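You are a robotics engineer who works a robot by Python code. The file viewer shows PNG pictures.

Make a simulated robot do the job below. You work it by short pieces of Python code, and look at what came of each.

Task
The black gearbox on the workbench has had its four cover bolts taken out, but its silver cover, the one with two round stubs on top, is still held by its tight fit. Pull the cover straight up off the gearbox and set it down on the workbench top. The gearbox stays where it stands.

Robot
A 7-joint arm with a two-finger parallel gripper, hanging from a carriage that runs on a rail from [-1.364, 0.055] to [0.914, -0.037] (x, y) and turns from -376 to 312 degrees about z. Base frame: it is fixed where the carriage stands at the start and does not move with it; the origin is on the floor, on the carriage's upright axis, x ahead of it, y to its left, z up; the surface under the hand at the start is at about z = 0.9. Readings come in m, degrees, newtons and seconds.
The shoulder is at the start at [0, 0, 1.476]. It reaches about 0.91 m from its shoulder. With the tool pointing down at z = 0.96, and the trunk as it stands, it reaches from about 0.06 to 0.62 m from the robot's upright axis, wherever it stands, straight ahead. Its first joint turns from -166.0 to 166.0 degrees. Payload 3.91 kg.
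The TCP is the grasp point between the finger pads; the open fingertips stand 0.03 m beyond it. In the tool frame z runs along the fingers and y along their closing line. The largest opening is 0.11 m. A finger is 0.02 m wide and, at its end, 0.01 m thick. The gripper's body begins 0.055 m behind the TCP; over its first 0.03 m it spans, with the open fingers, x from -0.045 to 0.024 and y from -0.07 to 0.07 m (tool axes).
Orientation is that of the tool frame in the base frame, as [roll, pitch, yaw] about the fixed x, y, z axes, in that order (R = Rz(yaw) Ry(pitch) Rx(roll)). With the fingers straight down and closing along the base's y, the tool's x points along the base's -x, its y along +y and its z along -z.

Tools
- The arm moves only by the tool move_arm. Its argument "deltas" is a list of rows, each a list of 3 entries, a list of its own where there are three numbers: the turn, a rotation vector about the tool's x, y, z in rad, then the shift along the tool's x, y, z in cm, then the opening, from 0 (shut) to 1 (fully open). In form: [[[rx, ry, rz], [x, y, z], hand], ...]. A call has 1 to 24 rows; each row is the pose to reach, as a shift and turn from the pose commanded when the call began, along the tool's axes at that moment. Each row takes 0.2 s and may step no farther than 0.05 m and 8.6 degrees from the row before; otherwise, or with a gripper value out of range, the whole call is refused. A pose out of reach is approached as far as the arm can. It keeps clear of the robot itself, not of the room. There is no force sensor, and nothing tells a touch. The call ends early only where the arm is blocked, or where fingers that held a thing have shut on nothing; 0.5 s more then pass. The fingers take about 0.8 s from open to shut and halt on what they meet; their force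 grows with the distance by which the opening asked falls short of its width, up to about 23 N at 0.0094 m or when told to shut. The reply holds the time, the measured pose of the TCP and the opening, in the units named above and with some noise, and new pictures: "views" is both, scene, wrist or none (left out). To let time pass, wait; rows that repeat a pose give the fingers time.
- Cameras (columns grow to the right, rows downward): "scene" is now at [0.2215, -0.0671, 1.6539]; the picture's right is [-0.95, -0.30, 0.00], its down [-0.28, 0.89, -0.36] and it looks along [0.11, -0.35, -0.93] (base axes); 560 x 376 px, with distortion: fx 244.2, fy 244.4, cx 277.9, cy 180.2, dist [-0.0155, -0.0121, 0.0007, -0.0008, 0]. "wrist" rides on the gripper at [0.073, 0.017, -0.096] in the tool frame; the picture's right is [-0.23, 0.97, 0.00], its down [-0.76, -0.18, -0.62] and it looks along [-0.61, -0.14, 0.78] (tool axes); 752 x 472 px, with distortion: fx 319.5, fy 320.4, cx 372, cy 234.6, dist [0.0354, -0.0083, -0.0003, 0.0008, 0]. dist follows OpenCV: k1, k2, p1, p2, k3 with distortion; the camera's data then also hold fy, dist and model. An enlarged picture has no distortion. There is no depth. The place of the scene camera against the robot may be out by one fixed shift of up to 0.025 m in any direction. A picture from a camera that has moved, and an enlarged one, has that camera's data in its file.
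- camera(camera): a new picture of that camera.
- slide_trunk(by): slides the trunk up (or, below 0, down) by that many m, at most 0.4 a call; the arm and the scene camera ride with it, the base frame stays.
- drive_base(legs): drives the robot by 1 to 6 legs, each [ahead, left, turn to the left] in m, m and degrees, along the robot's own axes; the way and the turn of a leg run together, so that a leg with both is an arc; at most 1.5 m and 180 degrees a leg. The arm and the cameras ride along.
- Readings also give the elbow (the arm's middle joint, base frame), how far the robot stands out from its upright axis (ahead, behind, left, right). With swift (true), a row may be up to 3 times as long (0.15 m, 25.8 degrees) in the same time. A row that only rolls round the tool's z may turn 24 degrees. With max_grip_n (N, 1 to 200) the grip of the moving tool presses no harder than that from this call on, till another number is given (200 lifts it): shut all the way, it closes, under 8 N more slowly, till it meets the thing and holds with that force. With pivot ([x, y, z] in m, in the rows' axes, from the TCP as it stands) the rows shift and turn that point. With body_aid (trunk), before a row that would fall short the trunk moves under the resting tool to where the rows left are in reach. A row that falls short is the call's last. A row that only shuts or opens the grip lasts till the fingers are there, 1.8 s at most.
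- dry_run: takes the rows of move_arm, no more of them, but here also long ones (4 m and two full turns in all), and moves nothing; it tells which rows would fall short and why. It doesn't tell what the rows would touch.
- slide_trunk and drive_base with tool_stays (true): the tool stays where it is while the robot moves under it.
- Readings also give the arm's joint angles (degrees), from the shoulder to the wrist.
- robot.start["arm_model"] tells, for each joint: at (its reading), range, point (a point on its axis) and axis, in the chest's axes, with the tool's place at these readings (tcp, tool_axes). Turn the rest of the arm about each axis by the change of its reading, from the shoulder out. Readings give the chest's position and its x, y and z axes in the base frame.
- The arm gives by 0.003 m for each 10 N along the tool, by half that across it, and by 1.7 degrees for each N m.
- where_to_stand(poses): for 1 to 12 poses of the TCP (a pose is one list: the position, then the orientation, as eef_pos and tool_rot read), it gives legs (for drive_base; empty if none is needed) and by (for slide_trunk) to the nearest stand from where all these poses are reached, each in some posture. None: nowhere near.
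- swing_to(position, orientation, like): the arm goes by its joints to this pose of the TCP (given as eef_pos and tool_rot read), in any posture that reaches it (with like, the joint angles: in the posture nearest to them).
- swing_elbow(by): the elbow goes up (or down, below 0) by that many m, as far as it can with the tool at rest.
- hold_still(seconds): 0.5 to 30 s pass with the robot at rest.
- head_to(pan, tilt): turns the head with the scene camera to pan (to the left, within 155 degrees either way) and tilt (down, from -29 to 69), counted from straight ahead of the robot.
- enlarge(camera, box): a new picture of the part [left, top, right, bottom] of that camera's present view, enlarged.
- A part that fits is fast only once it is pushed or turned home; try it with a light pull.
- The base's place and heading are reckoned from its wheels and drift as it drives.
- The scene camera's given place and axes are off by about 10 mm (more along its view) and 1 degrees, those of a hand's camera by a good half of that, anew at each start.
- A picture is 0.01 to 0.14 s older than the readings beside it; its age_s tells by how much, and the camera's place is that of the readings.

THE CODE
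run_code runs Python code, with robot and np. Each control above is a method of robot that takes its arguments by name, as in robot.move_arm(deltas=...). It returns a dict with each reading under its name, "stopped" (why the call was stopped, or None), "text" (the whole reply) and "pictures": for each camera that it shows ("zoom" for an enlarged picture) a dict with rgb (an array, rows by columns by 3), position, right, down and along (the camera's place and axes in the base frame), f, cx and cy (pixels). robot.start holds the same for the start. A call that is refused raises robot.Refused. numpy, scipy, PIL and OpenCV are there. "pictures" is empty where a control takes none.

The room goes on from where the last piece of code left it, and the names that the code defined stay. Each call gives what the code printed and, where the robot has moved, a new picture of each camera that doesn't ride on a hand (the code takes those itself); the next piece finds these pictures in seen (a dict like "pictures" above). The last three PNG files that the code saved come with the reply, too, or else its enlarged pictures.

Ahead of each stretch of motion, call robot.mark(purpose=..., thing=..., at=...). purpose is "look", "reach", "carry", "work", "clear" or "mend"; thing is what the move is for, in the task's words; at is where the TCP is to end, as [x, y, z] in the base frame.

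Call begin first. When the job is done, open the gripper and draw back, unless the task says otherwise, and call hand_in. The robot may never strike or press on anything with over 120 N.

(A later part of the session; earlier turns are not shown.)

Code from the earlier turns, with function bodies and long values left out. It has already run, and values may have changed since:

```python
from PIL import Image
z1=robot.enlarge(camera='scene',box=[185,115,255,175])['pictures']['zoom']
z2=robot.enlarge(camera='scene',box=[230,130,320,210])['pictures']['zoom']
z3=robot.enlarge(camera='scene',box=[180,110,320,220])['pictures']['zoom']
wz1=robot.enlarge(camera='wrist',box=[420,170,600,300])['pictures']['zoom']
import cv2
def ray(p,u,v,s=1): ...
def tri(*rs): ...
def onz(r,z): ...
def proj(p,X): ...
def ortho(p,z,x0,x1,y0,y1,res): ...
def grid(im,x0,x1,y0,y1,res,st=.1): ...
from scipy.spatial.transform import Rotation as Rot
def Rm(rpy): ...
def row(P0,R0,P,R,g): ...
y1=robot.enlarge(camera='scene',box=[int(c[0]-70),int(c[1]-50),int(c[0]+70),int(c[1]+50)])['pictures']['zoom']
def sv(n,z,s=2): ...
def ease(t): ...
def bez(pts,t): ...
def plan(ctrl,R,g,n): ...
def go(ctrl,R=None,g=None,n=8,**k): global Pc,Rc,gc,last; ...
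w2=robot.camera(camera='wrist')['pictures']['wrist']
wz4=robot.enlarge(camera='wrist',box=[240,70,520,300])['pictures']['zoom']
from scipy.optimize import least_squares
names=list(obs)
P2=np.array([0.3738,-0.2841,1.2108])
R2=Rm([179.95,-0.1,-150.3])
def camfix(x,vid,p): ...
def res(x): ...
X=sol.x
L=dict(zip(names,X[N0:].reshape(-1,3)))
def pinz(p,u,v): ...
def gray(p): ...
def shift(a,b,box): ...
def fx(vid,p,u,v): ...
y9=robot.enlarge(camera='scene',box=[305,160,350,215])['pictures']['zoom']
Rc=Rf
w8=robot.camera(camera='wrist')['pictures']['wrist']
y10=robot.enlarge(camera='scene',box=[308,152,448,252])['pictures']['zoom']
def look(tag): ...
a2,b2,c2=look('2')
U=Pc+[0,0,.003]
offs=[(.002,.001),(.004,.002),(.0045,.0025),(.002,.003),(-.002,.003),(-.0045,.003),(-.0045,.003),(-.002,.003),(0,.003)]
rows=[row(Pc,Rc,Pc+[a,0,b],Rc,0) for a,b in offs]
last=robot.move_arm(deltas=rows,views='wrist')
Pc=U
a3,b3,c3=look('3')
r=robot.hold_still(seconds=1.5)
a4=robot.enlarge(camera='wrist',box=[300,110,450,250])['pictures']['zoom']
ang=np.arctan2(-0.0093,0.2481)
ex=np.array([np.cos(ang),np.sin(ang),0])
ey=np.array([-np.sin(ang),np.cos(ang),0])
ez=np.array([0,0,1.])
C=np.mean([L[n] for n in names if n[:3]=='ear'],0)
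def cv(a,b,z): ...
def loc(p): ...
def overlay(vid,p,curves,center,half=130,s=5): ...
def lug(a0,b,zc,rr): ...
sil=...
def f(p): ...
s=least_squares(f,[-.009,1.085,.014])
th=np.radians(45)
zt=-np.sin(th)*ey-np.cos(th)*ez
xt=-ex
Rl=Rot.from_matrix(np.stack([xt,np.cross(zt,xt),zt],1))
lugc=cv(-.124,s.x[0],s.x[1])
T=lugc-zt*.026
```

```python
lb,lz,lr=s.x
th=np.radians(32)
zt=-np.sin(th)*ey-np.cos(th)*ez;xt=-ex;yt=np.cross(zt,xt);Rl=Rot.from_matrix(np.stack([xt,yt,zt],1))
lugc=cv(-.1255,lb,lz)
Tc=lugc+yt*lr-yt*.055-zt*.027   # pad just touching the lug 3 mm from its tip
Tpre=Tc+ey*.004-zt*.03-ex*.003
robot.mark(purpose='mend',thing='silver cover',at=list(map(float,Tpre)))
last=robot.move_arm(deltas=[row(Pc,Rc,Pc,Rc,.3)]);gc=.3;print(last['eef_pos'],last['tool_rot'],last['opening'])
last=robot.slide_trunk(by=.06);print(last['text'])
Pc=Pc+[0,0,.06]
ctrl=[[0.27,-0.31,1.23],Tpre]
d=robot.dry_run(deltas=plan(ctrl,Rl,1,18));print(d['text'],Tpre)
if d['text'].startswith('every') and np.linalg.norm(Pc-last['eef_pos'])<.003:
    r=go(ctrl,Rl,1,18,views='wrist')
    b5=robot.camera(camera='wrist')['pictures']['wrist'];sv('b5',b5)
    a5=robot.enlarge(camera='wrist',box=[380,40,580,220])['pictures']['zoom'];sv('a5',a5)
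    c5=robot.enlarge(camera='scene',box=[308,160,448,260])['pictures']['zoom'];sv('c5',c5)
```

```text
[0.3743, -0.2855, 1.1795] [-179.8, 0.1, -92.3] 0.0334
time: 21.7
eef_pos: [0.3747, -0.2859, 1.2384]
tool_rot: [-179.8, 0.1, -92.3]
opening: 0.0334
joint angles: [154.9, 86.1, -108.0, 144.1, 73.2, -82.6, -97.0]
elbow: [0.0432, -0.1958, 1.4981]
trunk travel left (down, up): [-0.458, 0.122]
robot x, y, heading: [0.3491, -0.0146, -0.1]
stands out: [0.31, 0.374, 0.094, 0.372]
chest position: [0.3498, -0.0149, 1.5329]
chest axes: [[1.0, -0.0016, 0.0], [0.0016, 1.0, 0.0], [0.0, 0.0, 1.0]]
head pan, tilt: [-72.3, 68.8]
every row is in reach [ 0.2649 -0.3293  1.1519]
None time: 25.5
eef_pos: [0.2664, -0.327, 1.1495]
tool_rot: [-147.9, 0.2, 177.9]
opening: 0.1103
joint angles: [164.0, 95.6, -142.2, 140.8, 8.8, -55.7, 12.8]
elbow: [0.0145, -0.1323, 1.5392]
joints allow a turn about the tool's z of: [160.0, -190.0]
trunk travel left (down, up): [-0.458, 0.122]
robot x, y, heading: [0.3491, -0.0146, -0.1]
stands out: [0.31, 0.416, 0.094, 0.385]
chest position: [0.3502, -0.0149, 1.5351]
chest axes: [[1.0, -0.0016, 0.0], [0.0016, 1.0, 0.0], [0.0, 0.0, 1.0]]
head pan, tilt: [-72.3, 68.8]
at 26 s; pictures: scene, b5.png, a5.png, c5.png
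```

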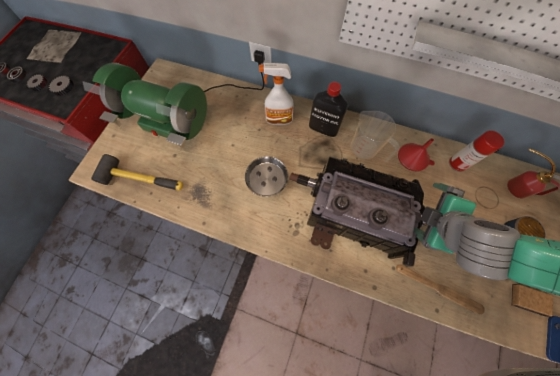

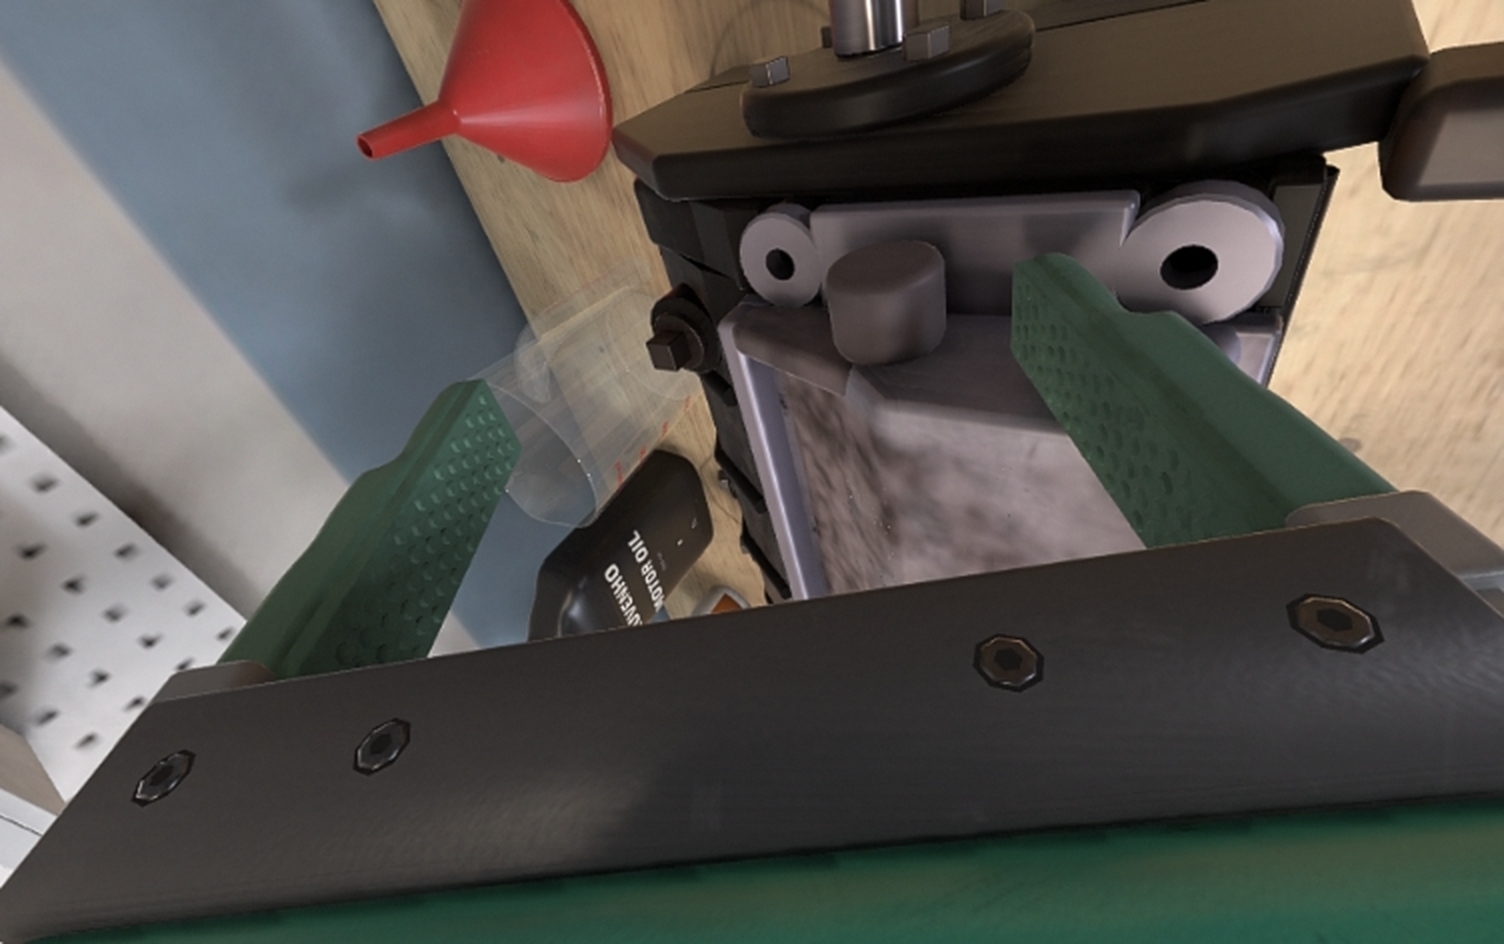

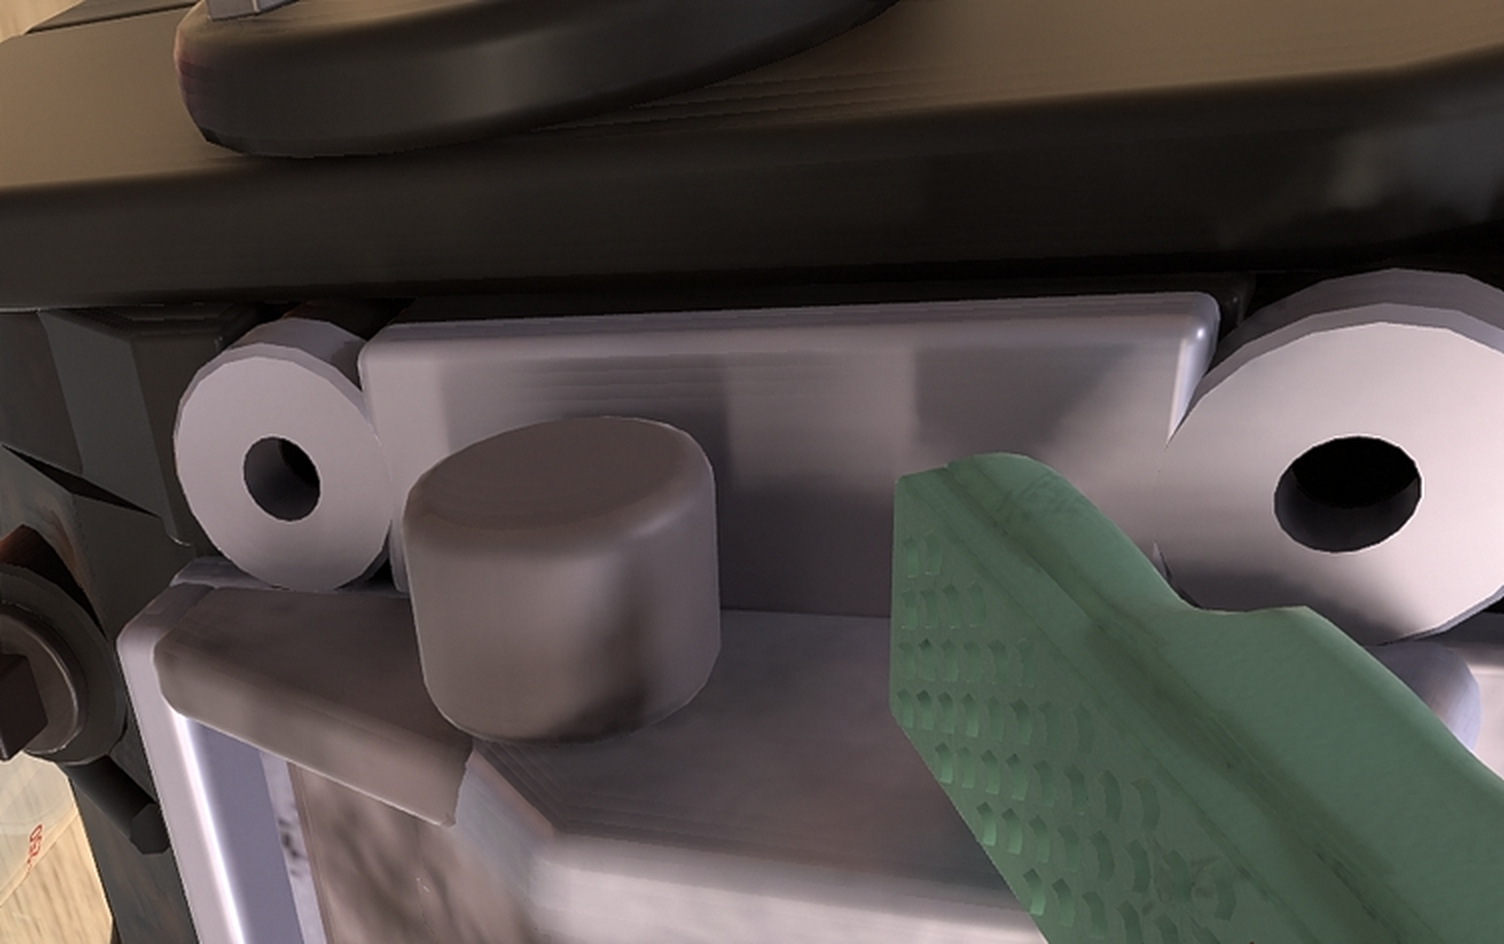

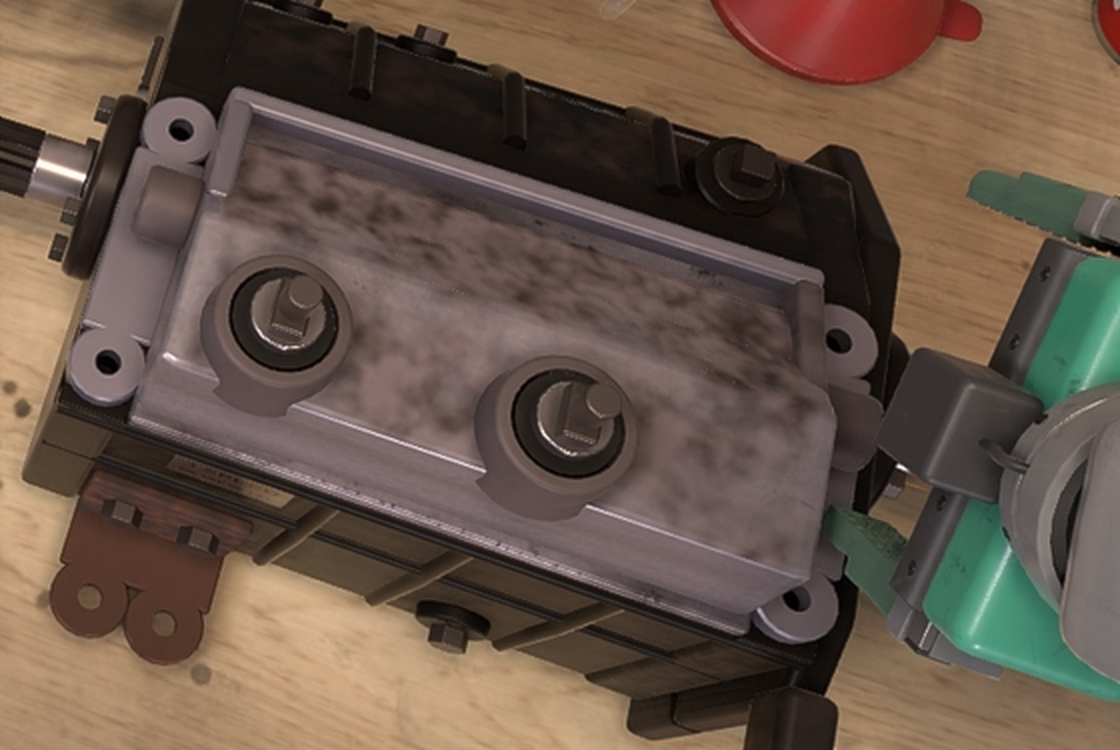

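```python
Xm=X.copy();Xm[12:42]=0
def wf(p): return camfix(Xm,'w2',p)
q5=wf(a5)
def shifted(q,d,rv=np.zeros(3)):
    q=dict(q);q['position']=q['position']+d
    for k in('right','down','along'): q[k]=Rot.from_rotvec(rv).apply(q[k])
    return q
pts=[(L['ear_far_R'],282,478),(L['ear_near_R'],1346,494)]
def f(d): return np.concatenate([(proj(shifted(q5,d),P_)+.5)*2-.5-[u,v] for P_,u,v in pts])
sd=least_squares(f,np.zeros(3));print(sd.x,sd.fun);q5c=shifted(q5,sd.x)
# lug tangents
rs=[fx(v_,p_,u,v) for v_,p_,u,v in sil]+[ray(q5c,719,580,2),ray(q5c,411,600,2)]*2
def f(p):
    o=[]
    for oo,d in rs:
        n=np.cross(d,ex);n/=np.linalg.norm(n);o.append(abs((cv(0,p[0],p[1])-oo)@n)-p[2])
    return np.array(o)
s=least_squares(f,[-.009,1.085,.014]);print(s.x,s.fun)
print('wall foot',loc(onz(ray(q5c,800,613,2),1.0668)))
for t in (tri(ray(q5c,368,352,2),fx('s0',z2,781,304)),tri(ray(q5c,1203,330,2),fx('s0',z2,699,527))): print(loc(t[0]),t[1])
# fingertip corners in the camera, from the tool model
Pm=np.array(last['eef_pos']);Rmm=Rm(last['tool_rot'])
print('cam in tool',Rmm.inv().apply(a5['position']-Pm))
for sx in(-1,1):
    Xt=Pm+Rmm.apply([sx*.0096,.0555,.0299]);print((proj(q5,Xt)+.5)*2,loc(Xt+sd.x))
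# finger profile on its +x side face
for u,v in [(897,478),(948,465),(985,454),(1030,458),(1065,480),(1190,600),(1305,607)]:
    o,d=ray(q5,u,v,2);o=Rmm.inv().apply(o-Pm);d=Rmm.inv().apply(d);print(o+d*(.0096-o[0])/d[0])
```

```text
[-0.0006 -0.0008  0.0009] [ 0.005  -0.3211 -0.0036  0.2306]
[-0.0108  1.082   0.0141] [ 0.0001  0.0004  0.0005 -0.0001 -0.0003 -0.0006 -0.0002  0.0002 -0.0001
  0.0001 -0.0001  0.0001]
wall foot [-0.1107  0.0065  1.0668]
[-0.1369 -0.0369  1.0657] [0.0003, 0.0003]
[-0.138   0.0376  1.0704] [0.0006, 0.0006]
cam in tool [ 0.0742  0.0171 -0.0963]
[879.4626 716.0468] [-0.1179  0.0215  1.0956]
[885.3623 489.0625] [-0.1371  0.0215  1.0955]
[0.0096 0.0568 0.0312]
[0.0096 0.0605 0.0316]
[0.0096 0.0634 0.0321]
[0.0096 0.0657 0.0299]
[0.0096 0.0664 0.0252]
[0.0096 0.0662 0.0056]
[0.0096 0.0712 0.0022]
at 26 s; pictures: none, as the robot has not moved
```

```python
def Mc(p): return np.stack([p['right'],p['down'],p['along']],1)
Mct=R2.inv().as_matrix()@Mc(w2);pct=R2.inv().apply(w2['position']-P2)
def toolpose(p):
    R=Rot.from_matrix(Mc(p)@Mct.T);return p['position']-R.apply(pct),R
Pm,Rmm=toolpose(a5)
tip=Pm+Rmm.apply([0,.0557,.03])+sd.x;print(loc(tip),[(proj(q5,Pm+Rmm.apply([sx*.0096,.0557,.03]))+.5)*2 for sx in(-1,1)])
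dT=cv(-.125,-.0008,1.072)-tip
T1=Pc+dT
robot.mark(purpose='reach',thing='silver cover',at=list(map(float,T1)))
r=go([T1+ey*.006+ez*.001,T1],n=7,views='wrist');print(Pc)
def look2(tag):
    a=robot.enlarge(camera='wrist',box=[400,50,660,230])['pictures']['zoom'];sv('a'+tag,a)
    c=robot.enlarge(camera='scene',box=[308,160,448,260])['pictures']['zoom'];sv('c'+tag,c)
    print('tool',toolpose(a)[0],'cmd',Pc)
    return a,c
a6,c6=look2('6')
```

```text
[-0.1284  0.0228  1.0963] [array([894.3261, 712.4089]), array([901.2518, 481.5791])]
None time: 27.1
eef_pos: [0.2675, -0.3489, 1.1281]
tool_rot: [-149.2, 0.1, 177.9]
opening: 0.1103
joint angles: [160.3, 93.3, -141.7, 135.3, 11.6, -54.0, 12.2]
elbow: [0.021, -0.1576, 1.5279]
joints allow a turn about the tool's z of: [160.0, -190.0]
trunk travel left (down, up): [-0.458, 0.122]
robot x, y, heading: [0.3491, -0.0146, -0.1]
stands out: [0.31, 0.409, 0.094, 0.406]
chest position: [0.3499, -0.0145, 1.5352]
chest axes: [[1.0, -0.0017, -0.0003], [0.0017, 1.0, 0.0007], [0.0003, -0.0007, 1.0]]
head pan, tilt: [-72.3, 68.8]
[ 0.2674 -0.353   1.1276]
tool [ 0.2674 -0.3457  1.1278] cmd [ 0.2674 -0.353   1.1276]
at 27 s; pictures: scene, a6.png, c6.png
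```

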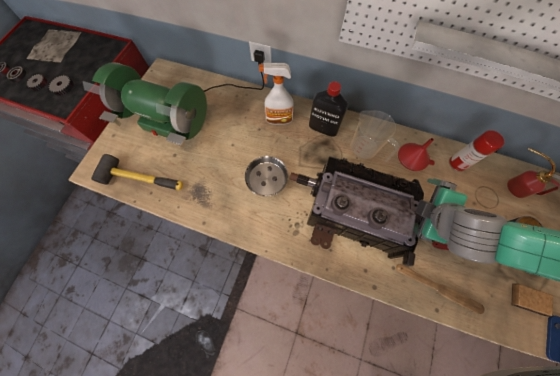

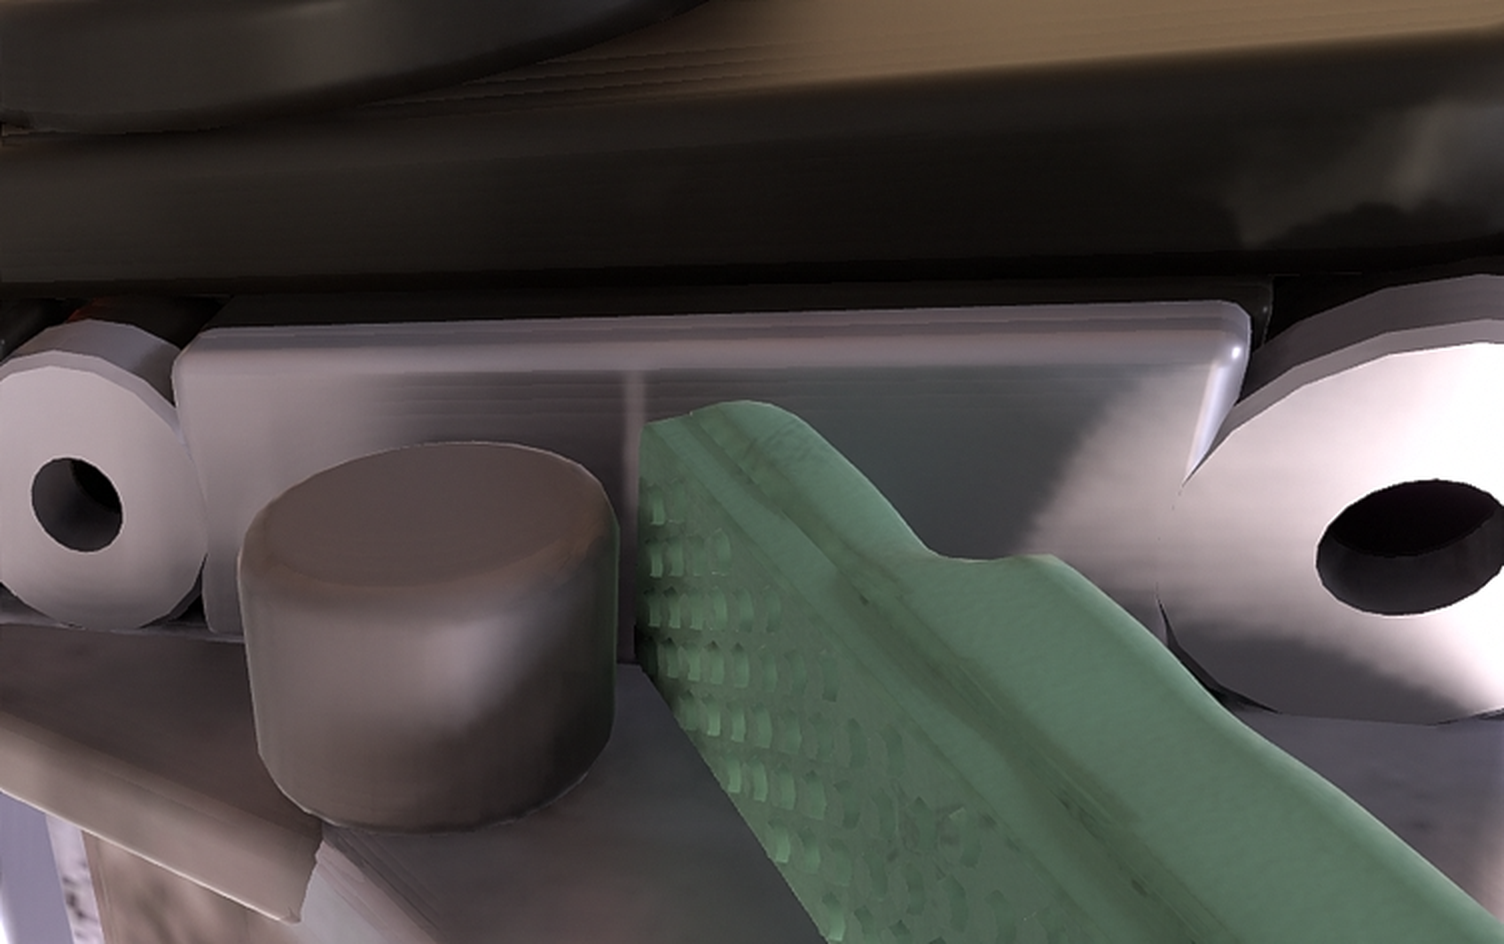

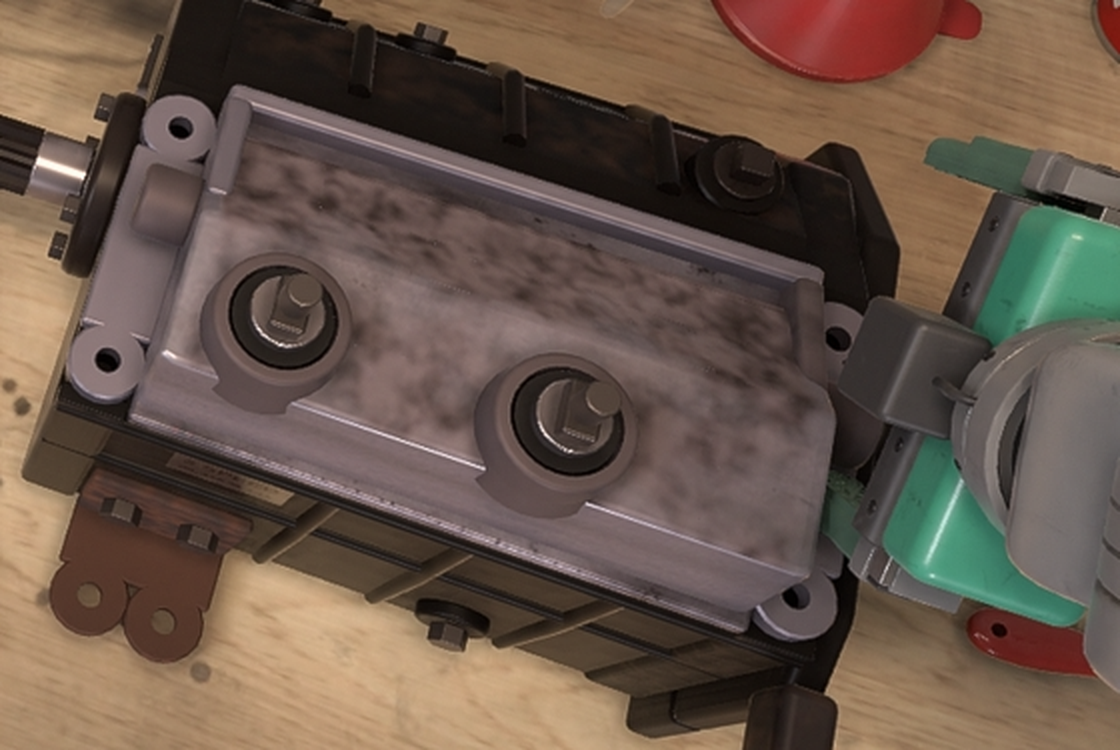

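```python
def locate(a,pts):
    q=wf(a)
    f=lambda d: np.concatenate([(proj(shifted(q,d),P_)+.5)*2-.5-[u,v] for P_,u,v in pts])
    sd=least_squares(f,np.zeros(3));Pm,Rmm=toolpose(a)
    print('shift',sd.x,sd.fun,'tcp',Pm+sd.x,Rmm.as_euler('xyz',degrees=True))
    for y in(.0557,.066): print('tip',loc(Pm+Rmm.apply([0,y,.03])+sd.x))
    return shifted(q,sd.x),Pm+sd.x,Rmm
q6,Pm6,Rm6=locate(a6,[(L['ear_far_R'],77,504),(L['ear_near_R'],1408,547)])
print('flange near corner',[ (loc(t[0]),t[1]) for t in [tri(ray(q6,1236,352,2),ray(q5c,1203,330,2))]])
for u,v in[(630,664)]:print(loc(onz(ray(q6,u,v,2),1.067)))
```

```text
shift [-0.0005 -0.0013  0.0013] [-0.0158  0.4977  0.0108 -0.3399] tcp [ 0.2669 -0.347   1.1292] [-149.1521    0.2276  178.0421]
tip [-0.1257  0.0036  1.0748]
tip [-0.1257  0.0124  1.0696]
flange near corner [(array([-0.1371,  0.0377,  1.0668]), [0.0001, 0.0001])]
[-0.1108  0.0012  1.067 ]
at 27 s; pictures: none, as the robot has not moved
```

```python
U=Pc-yt*.0054-zt*.009
robot.mark(purpose='work',thing='silver cover',at=list(map(float,U)))
r=go([U],n=6,views='wrist')
a7,c7=look2('7')
boxes=([220,250,350,400],[60,320,150,410],[140,95,220,165],[760,580,840,645],[50,560,210,670],[415,595,490,660],[400,15,460,60])
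print([shift(c5,c7,b) for b in boxes]);print([shift(c5,c6,b) for b in boxes])
```

```text
None time: 28.6
eef_pos: [0.2687, -0.3516, 1.1335]
tool_rot: [-148.3, 0.0, 178.0]
opening: 0.1103
joint angles: [160.6, 93.8, -141.1, 136.0, 11.3, -54.3, 12.4]
elbow: [0.0222, -0.1557, 1.5269]
joints allow a turn about the tool's z of: [160.0, -190.0]
trunk travel left (down, up): [-0.458, 0.122]
robot x, y, heading: [0.3491, -0.0146, -0.1]
stands out: [0.31, 0.409, 0.094, 0.408]
chest position: [0.3501, -0.0145, 1.5351]
chest axes: [[1.0, -0.0016, 0.0], [0.0016, 1.0, 0.0006], [0.0, -0.0006, 1.0]]
head pan, tilt: [-72.3, 68.8]
tool [ 0.2679 -0.3499  1.134 ] cmd [ 0.2674 -0.3528  1.1381]
[array([ 0.2488, -2.1264], dtype=float32), array([ 0.3532, -0.7878], dtype=float32), array([-1.7954, -1.5111], dtype=float32), array([ 1.3321, -7.1642], dtype=float32), array([ 0.0844, -1.1037], dtype=float32), array([-0.1188, -1.1376], dtype=float32), array([ 0.0926, -0.9517], dtype=float32)]
[array([-0.2266, -1.1349], dtype=float32), array([-0.2333, -1.1047], dtype=float32), array([-0.2407, -1.1247], dtype=float32), array([-0.2724, -1.2355], dtype=float32), array([-0.1789, -1.1118], dtype=float32), array([-0.3454, -1.1202], dtype=float32), array([-0.1828, -0.964 ], dtype=float32)]
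at 29 s; pictures: scene, a7.png, c7.png
```

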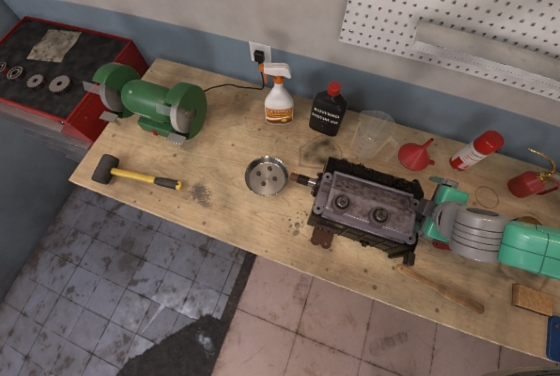

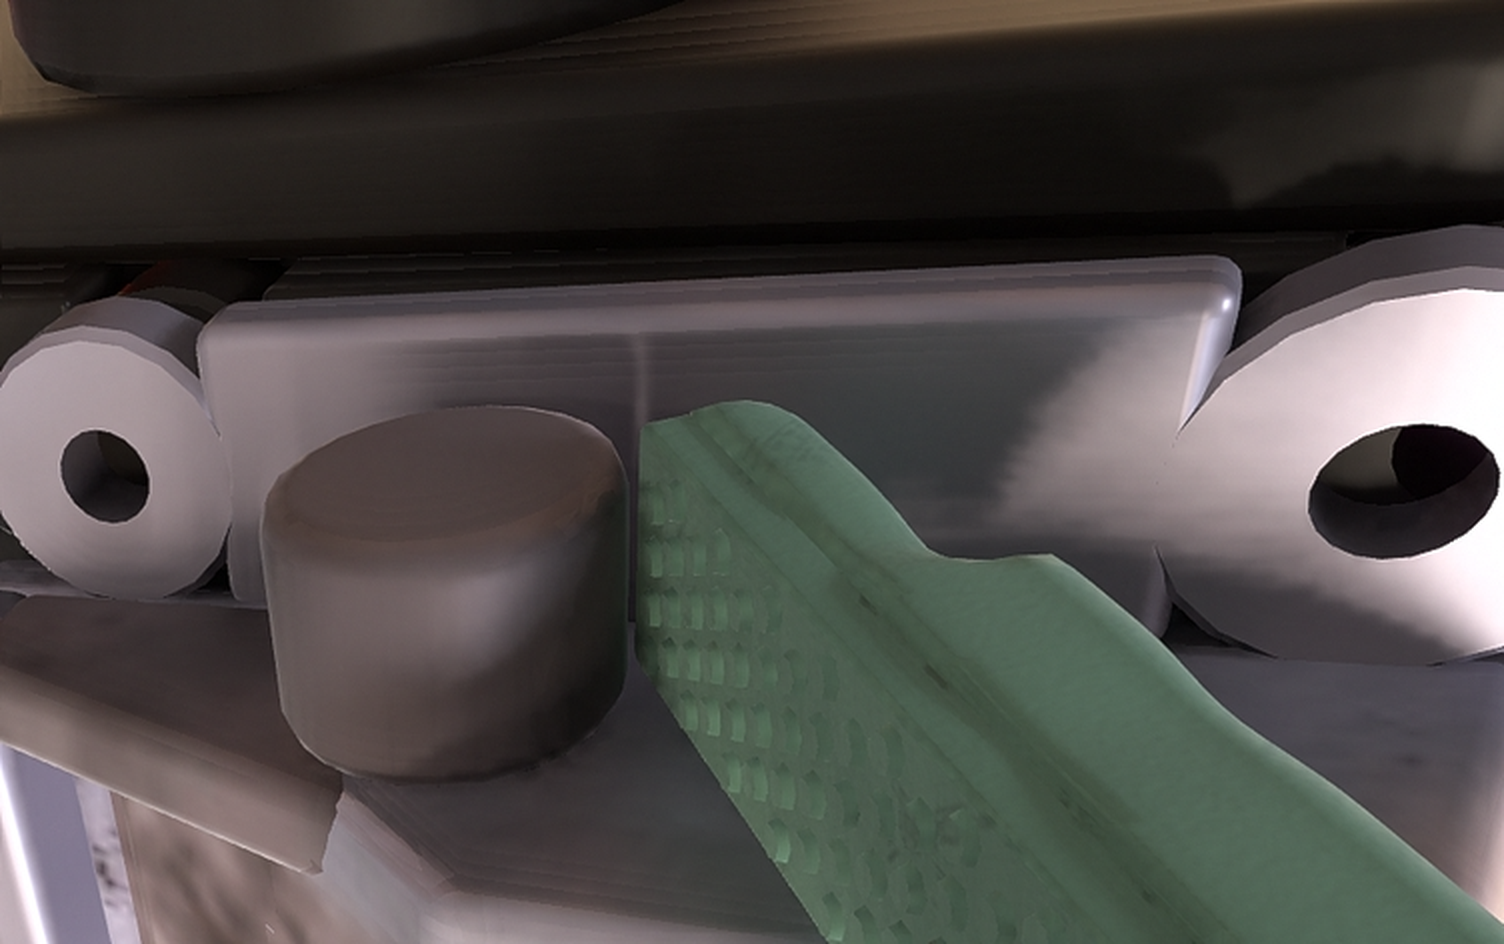

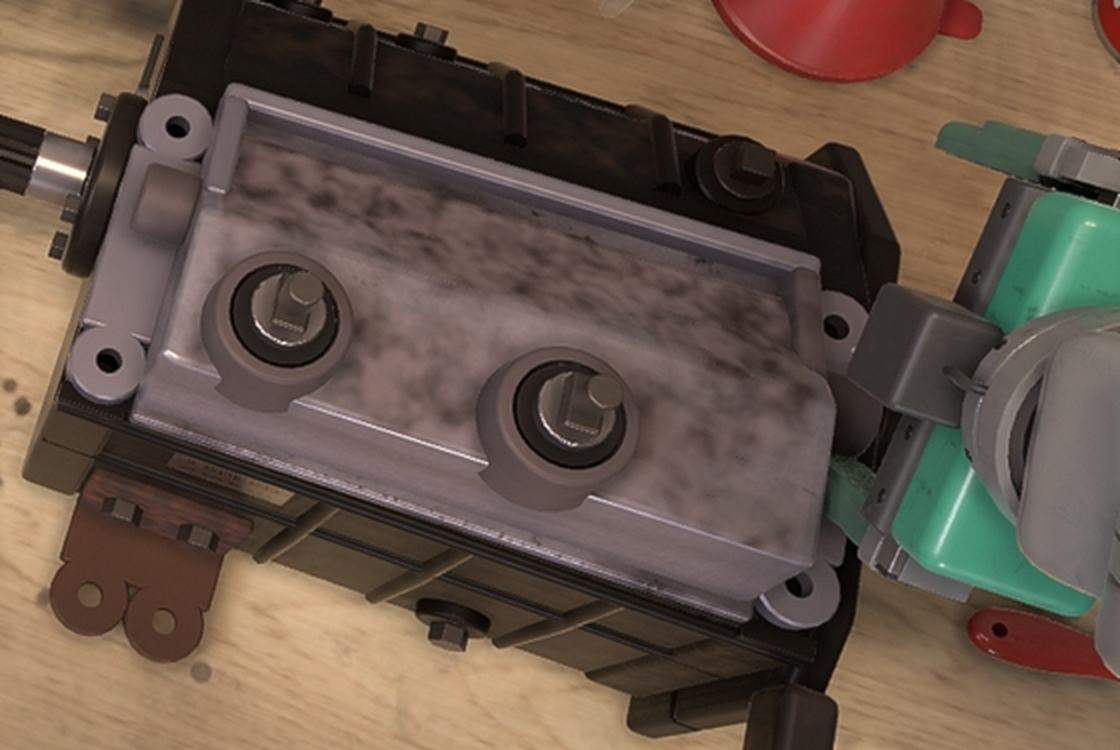

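```python
Rg=Rm([180,0,-145]);H=np.array([0.375,-0.290,1.20])
A=Pc+ey*.008-ez*.003
ctrl=[A,A+[-.003,.03,.035],[0.255,-0.30,1.24],[0.375,-0.29,1.24],H]
rv=(Rc.inv()*Rg).as_rotvec();n=13
poses=[(Pc+ey*.003-ez*.003,Rc,1.),(A,Rc,1.)]
for i in range(1,n+1):
    e=ease(i/n);poses.append((bez(ctrl,e),Rc*Rot.from_rotvec(rv*e),1-.33*e))
for P_,R_,g_ in poses: print(loc(P_+R_.apply([-.01,g_*.055+.01,.03])),loc(P_+R_.apply([-.01,-g_*.055-.01,.03])))
rows=[row(Pc,Rc,*p) for p in poses]
print(robot.dry_run(deltas=rows)['text'])
```

```text
[-0.1151  0.0075  1.0752] [-0.1151 -0.1027  1.1441]
[-0.1151  0.0125  1.0752] [-0.1151 -0.0977  1.1441]
[-0.116   0.0149  1.0781] [-0.1146 -0.0954  1.1456]
[-0.1184  0.0212  1.0867] [-0.1133 -0.0892  1.1506]
[-0.1216  0.0299  1.1009] [-0.1108 -0.0803  1.1592]
[-0.1234  0.0396  1.1197] [-0.1058 -0.0695  1.171 ]
[-0.121   0.0491  1.1407] [-0.0962 -0.0578  1.184 ]
[-0.1124  0.0577  1.1604] [-0.0803 -0.0459  1.1954]
[-0.0974  0.0648  1.1757] [-0.0586 -0.0343  1.2025]
[-0.0788  0.0701  1.1845] [-0.0342 -0.0238  1.2037]
[-0.0609  0.0736  1.1865] [-0.0118 -0.0148  1.1991]
[-0.0479  0.0754  1.1832] [ 0.0046 -0.0077  1.1905]
[-0.0415  0.0759  1.1774] [ 0.0133 -0.0029  1.1808]
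[-0.0401  0.0757  1.1722] [ 0.016  -0.0001  1.173 ]
[-0.0403  0.0755  1.17  ] [0.0163 0.0008 1.17  ]
would fall short: row 9, 10 (row 9: joint 4 at its end (1 is at the shoulder); short by 0.011 m and 2.0 degrees; another posture of the arm reaches the last pose; with body_aid the robot looks for a place from which the rows are in reach)
at 29 s; pictures: scene
```

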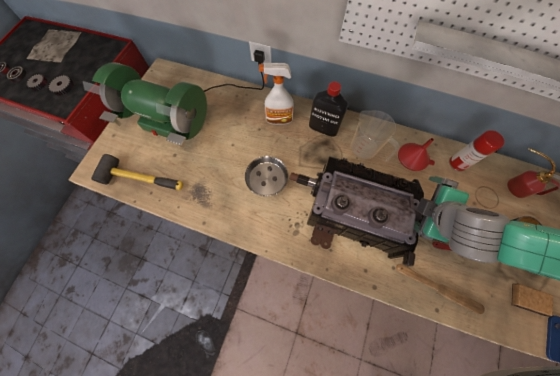

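```python
H=np.array([0.375,-0.290,1.185])
ctrl=[A,A+[-.003,.026,.03],[0.255,-0.325,1.21],[0.36,-0.305,1.21],H]
poses=[(Pc+ey*.003-ez*.003,Rc,1.),(A,Rc,1.)];n=12
for i in range(1,n+1):
    e=ease(i/n);poses.append((bez(ctrl,e),Rc*Rot.from_rotvec(rv*e),1-.33*e))
for P_,R_,g_ in poses: print(loc(P_+R_.apply([-.01,g_*.055+.01,.03])),loc(P_+R_.apply([-.01,-g_*.055-.01,.03])))
rows=[row(Pc,Rc,*p) for p in poses]
d=robot.dry_run(deltas=rows)['text'];print(d)
ok=all((lambda t:t[0]<-.113 or t[2]>1.125)(loc(P_+R_.apply([-.01,g_*.055+k,.03]))) for P_,R_,g_ in poses for k in(0,.01));print(ok)
if d.startswith('every') and ok:
    robot.mark(purpose='reach',thing='silver cover',at=list(map(float,H)))
    last=robot.move_arm(deltas=rows,views='wrist');Pc=H.copy();Rc=Rg;gc=.67;print(last['stopped'],last['text'])
    a8=robot.enlarge(camera='wrist',box=[240,70,520,300])['pictures']['zoom'];sv('a8',a8)
    c8=robot.enlarge(camera='scene',box=[308,160,448,260])['pictures']['zoom'];sv('c8',c8)
```

```text
[-0.1151  0.0075  1.0752] [-0.1151 -0.1027  1.1441]
[-0.1151  0.0125  1.0752] [-0.1151 -0.0977  1.1441]
[-0.1161  0.015   1.0781] [-0.1145 -0.0954  1.1455]
[-0.1189  0.0208  1.0866] [-0.1129 -0.0896  1.1497]
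[-0.1223  0.028   1.0999] [-0.1099 -0.082   1.1565]
[-0.1237  0.0348  1.1163] [-0.1037 -0.0737  1.1649]
[-0.1198  0.0411  1.1332] [-0.0919 -0.0646  1.1731]
[-0.1088  0.0472  1.1479] [-0.0732 -0.0543  1.1787]
[-0.0917  0.0537  1.1579] [-0.0494 -0.0425  1.1801]
[-0.0724  0.0604  1.1624] [-0.0246 -0.0298  1.1771]
[-0.0559  0.0666  1.1623] [-0.0041 -0.0178  1.1708]
[-0.0455  0.0715  1.1595] [ 0.009  -0.0079  1.1634]
[-0.0412  0.0745  1.1564] [ 0.0149 -0.0014  1.1574]
[-0.0403  0.0755  1.155 ] [0.0163 0.0008 1.155 ]
every row is in reach
True
None time: 32.0
eef_pos: [0.3771, -0.2904, 1.1822]
tool_rot: [-179.8, 0.0, -145.2]
opening: 0.0731
joint angles: [136.0, 107.4, -131.7, 139.3, 67.9, -50.0, -30.1]
elbow: [0.1198, -0.2743, 1.6178]
joints allow a turn about the tool's z of: [230.0, -60.0]
trunk travel left (down, up): [-0.458, 0.122]
robot x, y, heading: [0.3491, -0.0146, -0.1]
stands out: [0.31, 0.311, 0.1, 0.351]
chest position: [0.3501, -0.015, 1.5351]
chest axes: [[1.0, -0.0016, 0.0], [0.0016, 1.0, 0.0], [0.0, 0.0, 1.0]]
head pan, tilt: [-72.3, 68.8]
at 32 s; pictures: scene, a8.png, c8.png
```

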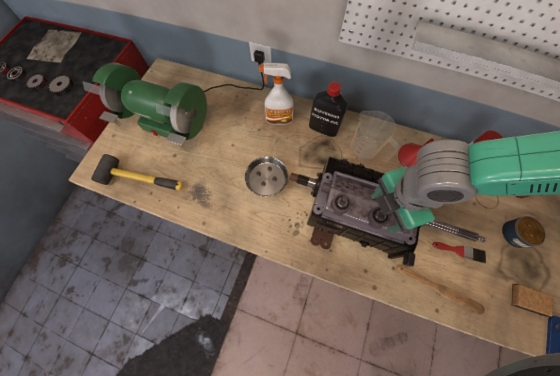

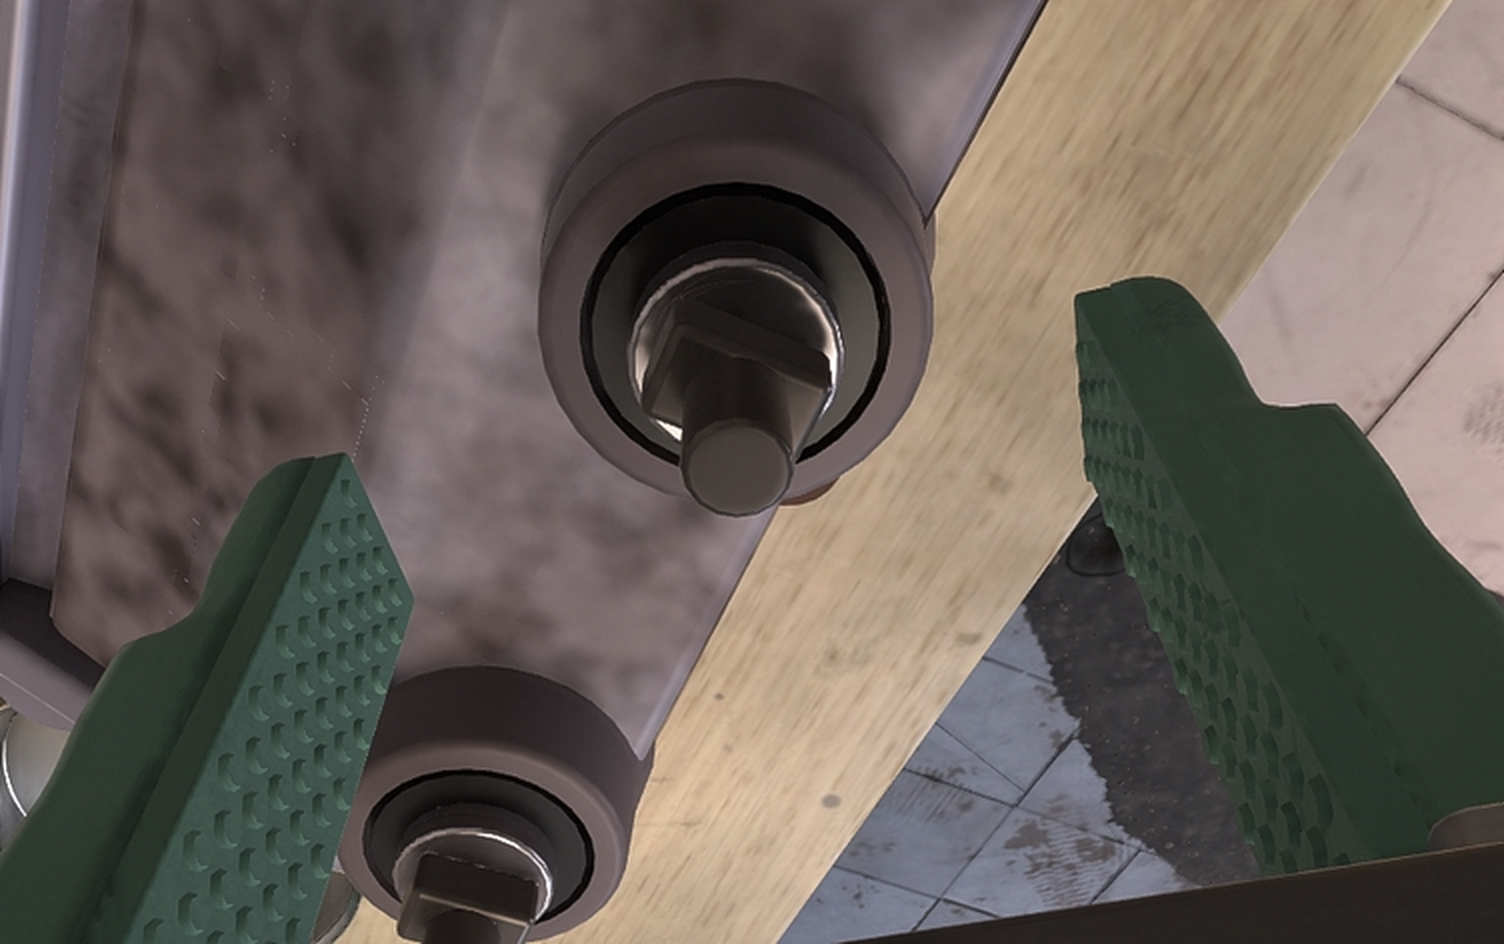

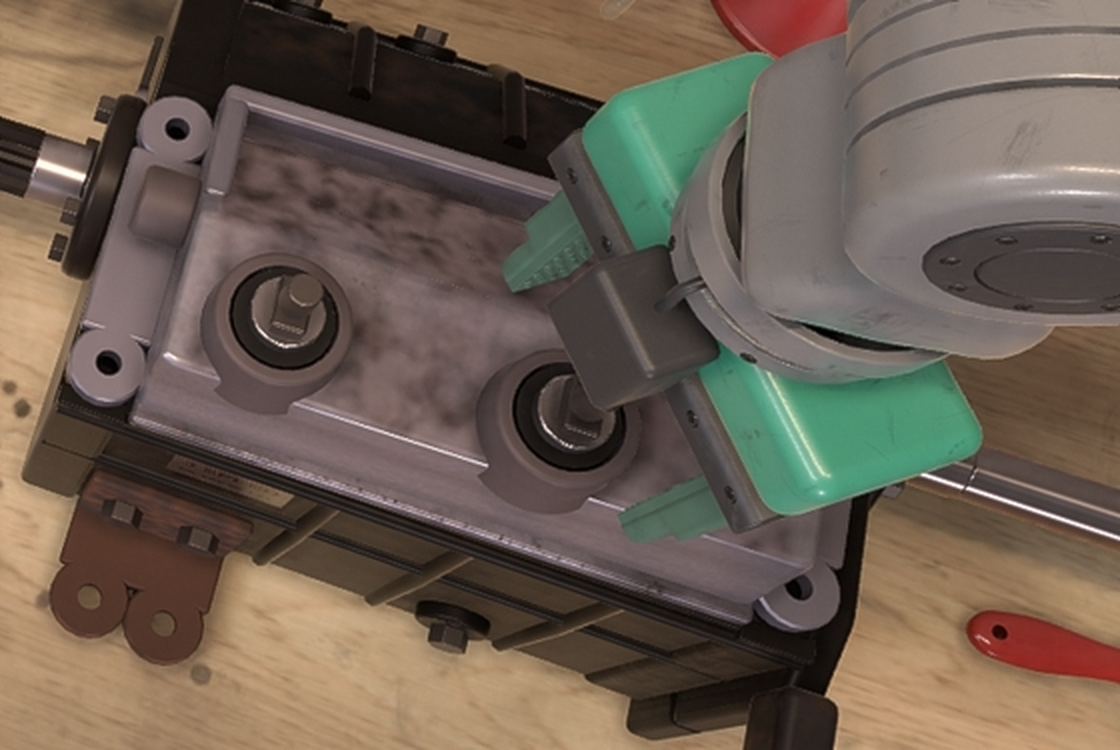

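```python
def ringfit(q,pts,z=None,rad=None):
    def f(p):
        zz=z if z is not None else p[2];rr=rad if rad is not None else p[2]
        return [np.linalg.norm(onz(ray(q,u,v,2),zz)[:2]-p[:2])-rr for u,v in pts]
    s_=least_squares(f,[.375,-.288,.018 if z is not None else 1.126]);return s_.x,np.abs(s_.fun).max()
r0=ringfit(camfix(X,'w2',wz4),[(566,260),(834,262),(698,130),(603,169),(795,170),(605,352),(795,353)],z=1.1262);print(r0)
q8=wf(a8);Pm,Rmm=toolpose(a8);print(Pm,Rmm.as_euler('xyz',degrees=True))
r1=ringfit(q8,[(581,325),(891,325),(736,183),(626,224),(846,225),(628,432),(848,430)],rad=r0[0][2]);print(r1)
print(tri(ray(q8,736,335,2),ray(camfix(Xm,'s1',c8),569,416,2)),onz(ray(q8,737,468,2),1.1571))
print('c5',onz(ray(camfix(Xm,'s1',c5),568,424,2),1.1262),'c8',onz(ray(camfix(Xm,'s1',c8),569,416,2),1.1262))
print([shift(c5,c8,b) for b in boxes])
```

```text
(array([ 0.3751, -0.2864,  0.0182]), np.float64(6.06051540364555e-05))
[ 0.3773 -0.2889  1.1824] [-179.7865    0.2447 -145.2514]
(array([ 0.375 , -0.2879,  1.1269]), np.float64(0.00015797450131324609))
(array([ 0.3746, -0.2885,  1.1273]), [0.0005, 0.0005]) [ 0.375  -0.2879  1.1571]
c5 [ 0.3746 -0.2866  1.1262] c8 [ 0.3746 -0.2893  1.1262]
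[array([ 0.2081, -0.9811], dtype=float32), array([0.1992, 0.3265], dtype=float32), array([-1.8815, -0.4571], dtype=float32), array([ 1.3121, -6.1071], dtype=float32), array([0.0154, 0.0095], dtype=float32), array([-0.0798,  0.0212], dtype=float32), array([-0.1255, -0.0068], dtype=float32)]
at 32 s; pictures: none, as the robot has not moved
```

```python
G=Pc+[-.0023,.0008,-.042]
robot.mark(purpose='reach',thing='silver cover',at=list(map(float,G)))
rows=plan([G],Rg,.6,5)+[row(Pc,Rc,G,Rg,0)]
last=robot.move_arm(deltas=rows);Pc=G.copy();gc=0.0
print(last['stopped'],last['text'])
b9=robot.camera(camera='wrist')['pictures']['wrist'];sv('b9',b9)
U=G+[0,0,.02]
robot.mark(purpose='work',thing='silver cover',at=list(map(float,U)))
r=go([U],n=7)
b10=robot.camera(camera='wrist')['pictures']['wrist'];sv('b10',b10)
c10=robot.enlarge(camera='scene',box=[308,160,448,260])['pictures']['zoom'];sv('c10',c10)
```

```text
None time: 34.3
eef_pos: [0.3745, -0.2897, 1.1416]
tool_rot: [-179.9, 0.1, -145.2]
opening: 0.0499
joint angles: [135.0, 101.5, -136.3, 135.5, 61.5, -50.1, -28.8]
elbow: [0.1201, -0.2867, 1.5807]
joints allow a turn about the tool's z of: [230.0, -150.0]
trunk travel left (down, up): [-0.458, 0.122]
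robot x, y, heading: [0.3491, -0.0146, -0.1]
stands out: [0.31, 0.312, 0.1, 0.357]
chest position: [0.3501, -0.015, 1.5351]
chest axes: [[1.0, -0.0016, 0.0], [0.0016, 1.0, 0.0], [0.0, 0.0, 1.0]]
head pan, tilt: [-72.3, 68.8]
stopped in row 7: the held thing left the tool; the commanded pose is now the measured one time: 36.4
eef_pos: [0.3737, -0.2889, 1.16]
tool_rot: [-179.9, 0.2, -145.1]
opening: 0.0244
joint angles: [135.7, 104.4, -134.4, 137.4, 64.4, -49.9, -29.6]
elbow: [0.1198, -0.2788, 1.5991]
joints allow a turn about the tool's z of: [220.0, -150.0]
trunk travel left (down, up): [-0.458, 0.122]
robot x, y, heading: [0.3492, -0.0146, -0.1]
stands out: [0.31, 0.313, 0.1, 0.354]
chest position: [0.3504, -0.0151, 1.5351]
chest axes: [[1.0, -0.0016, 0.0003], [0.0016, 1.0, -0.0002], [-0.0003, 0.0002, 1.0]]
head pan, tilt: [-72.3, 68.8]
stopped in row 7: the held thing left the tool; the commanded pose is now the measured one
at 36 s; pictures: scene, b9.png, b10.png, c10.png
```

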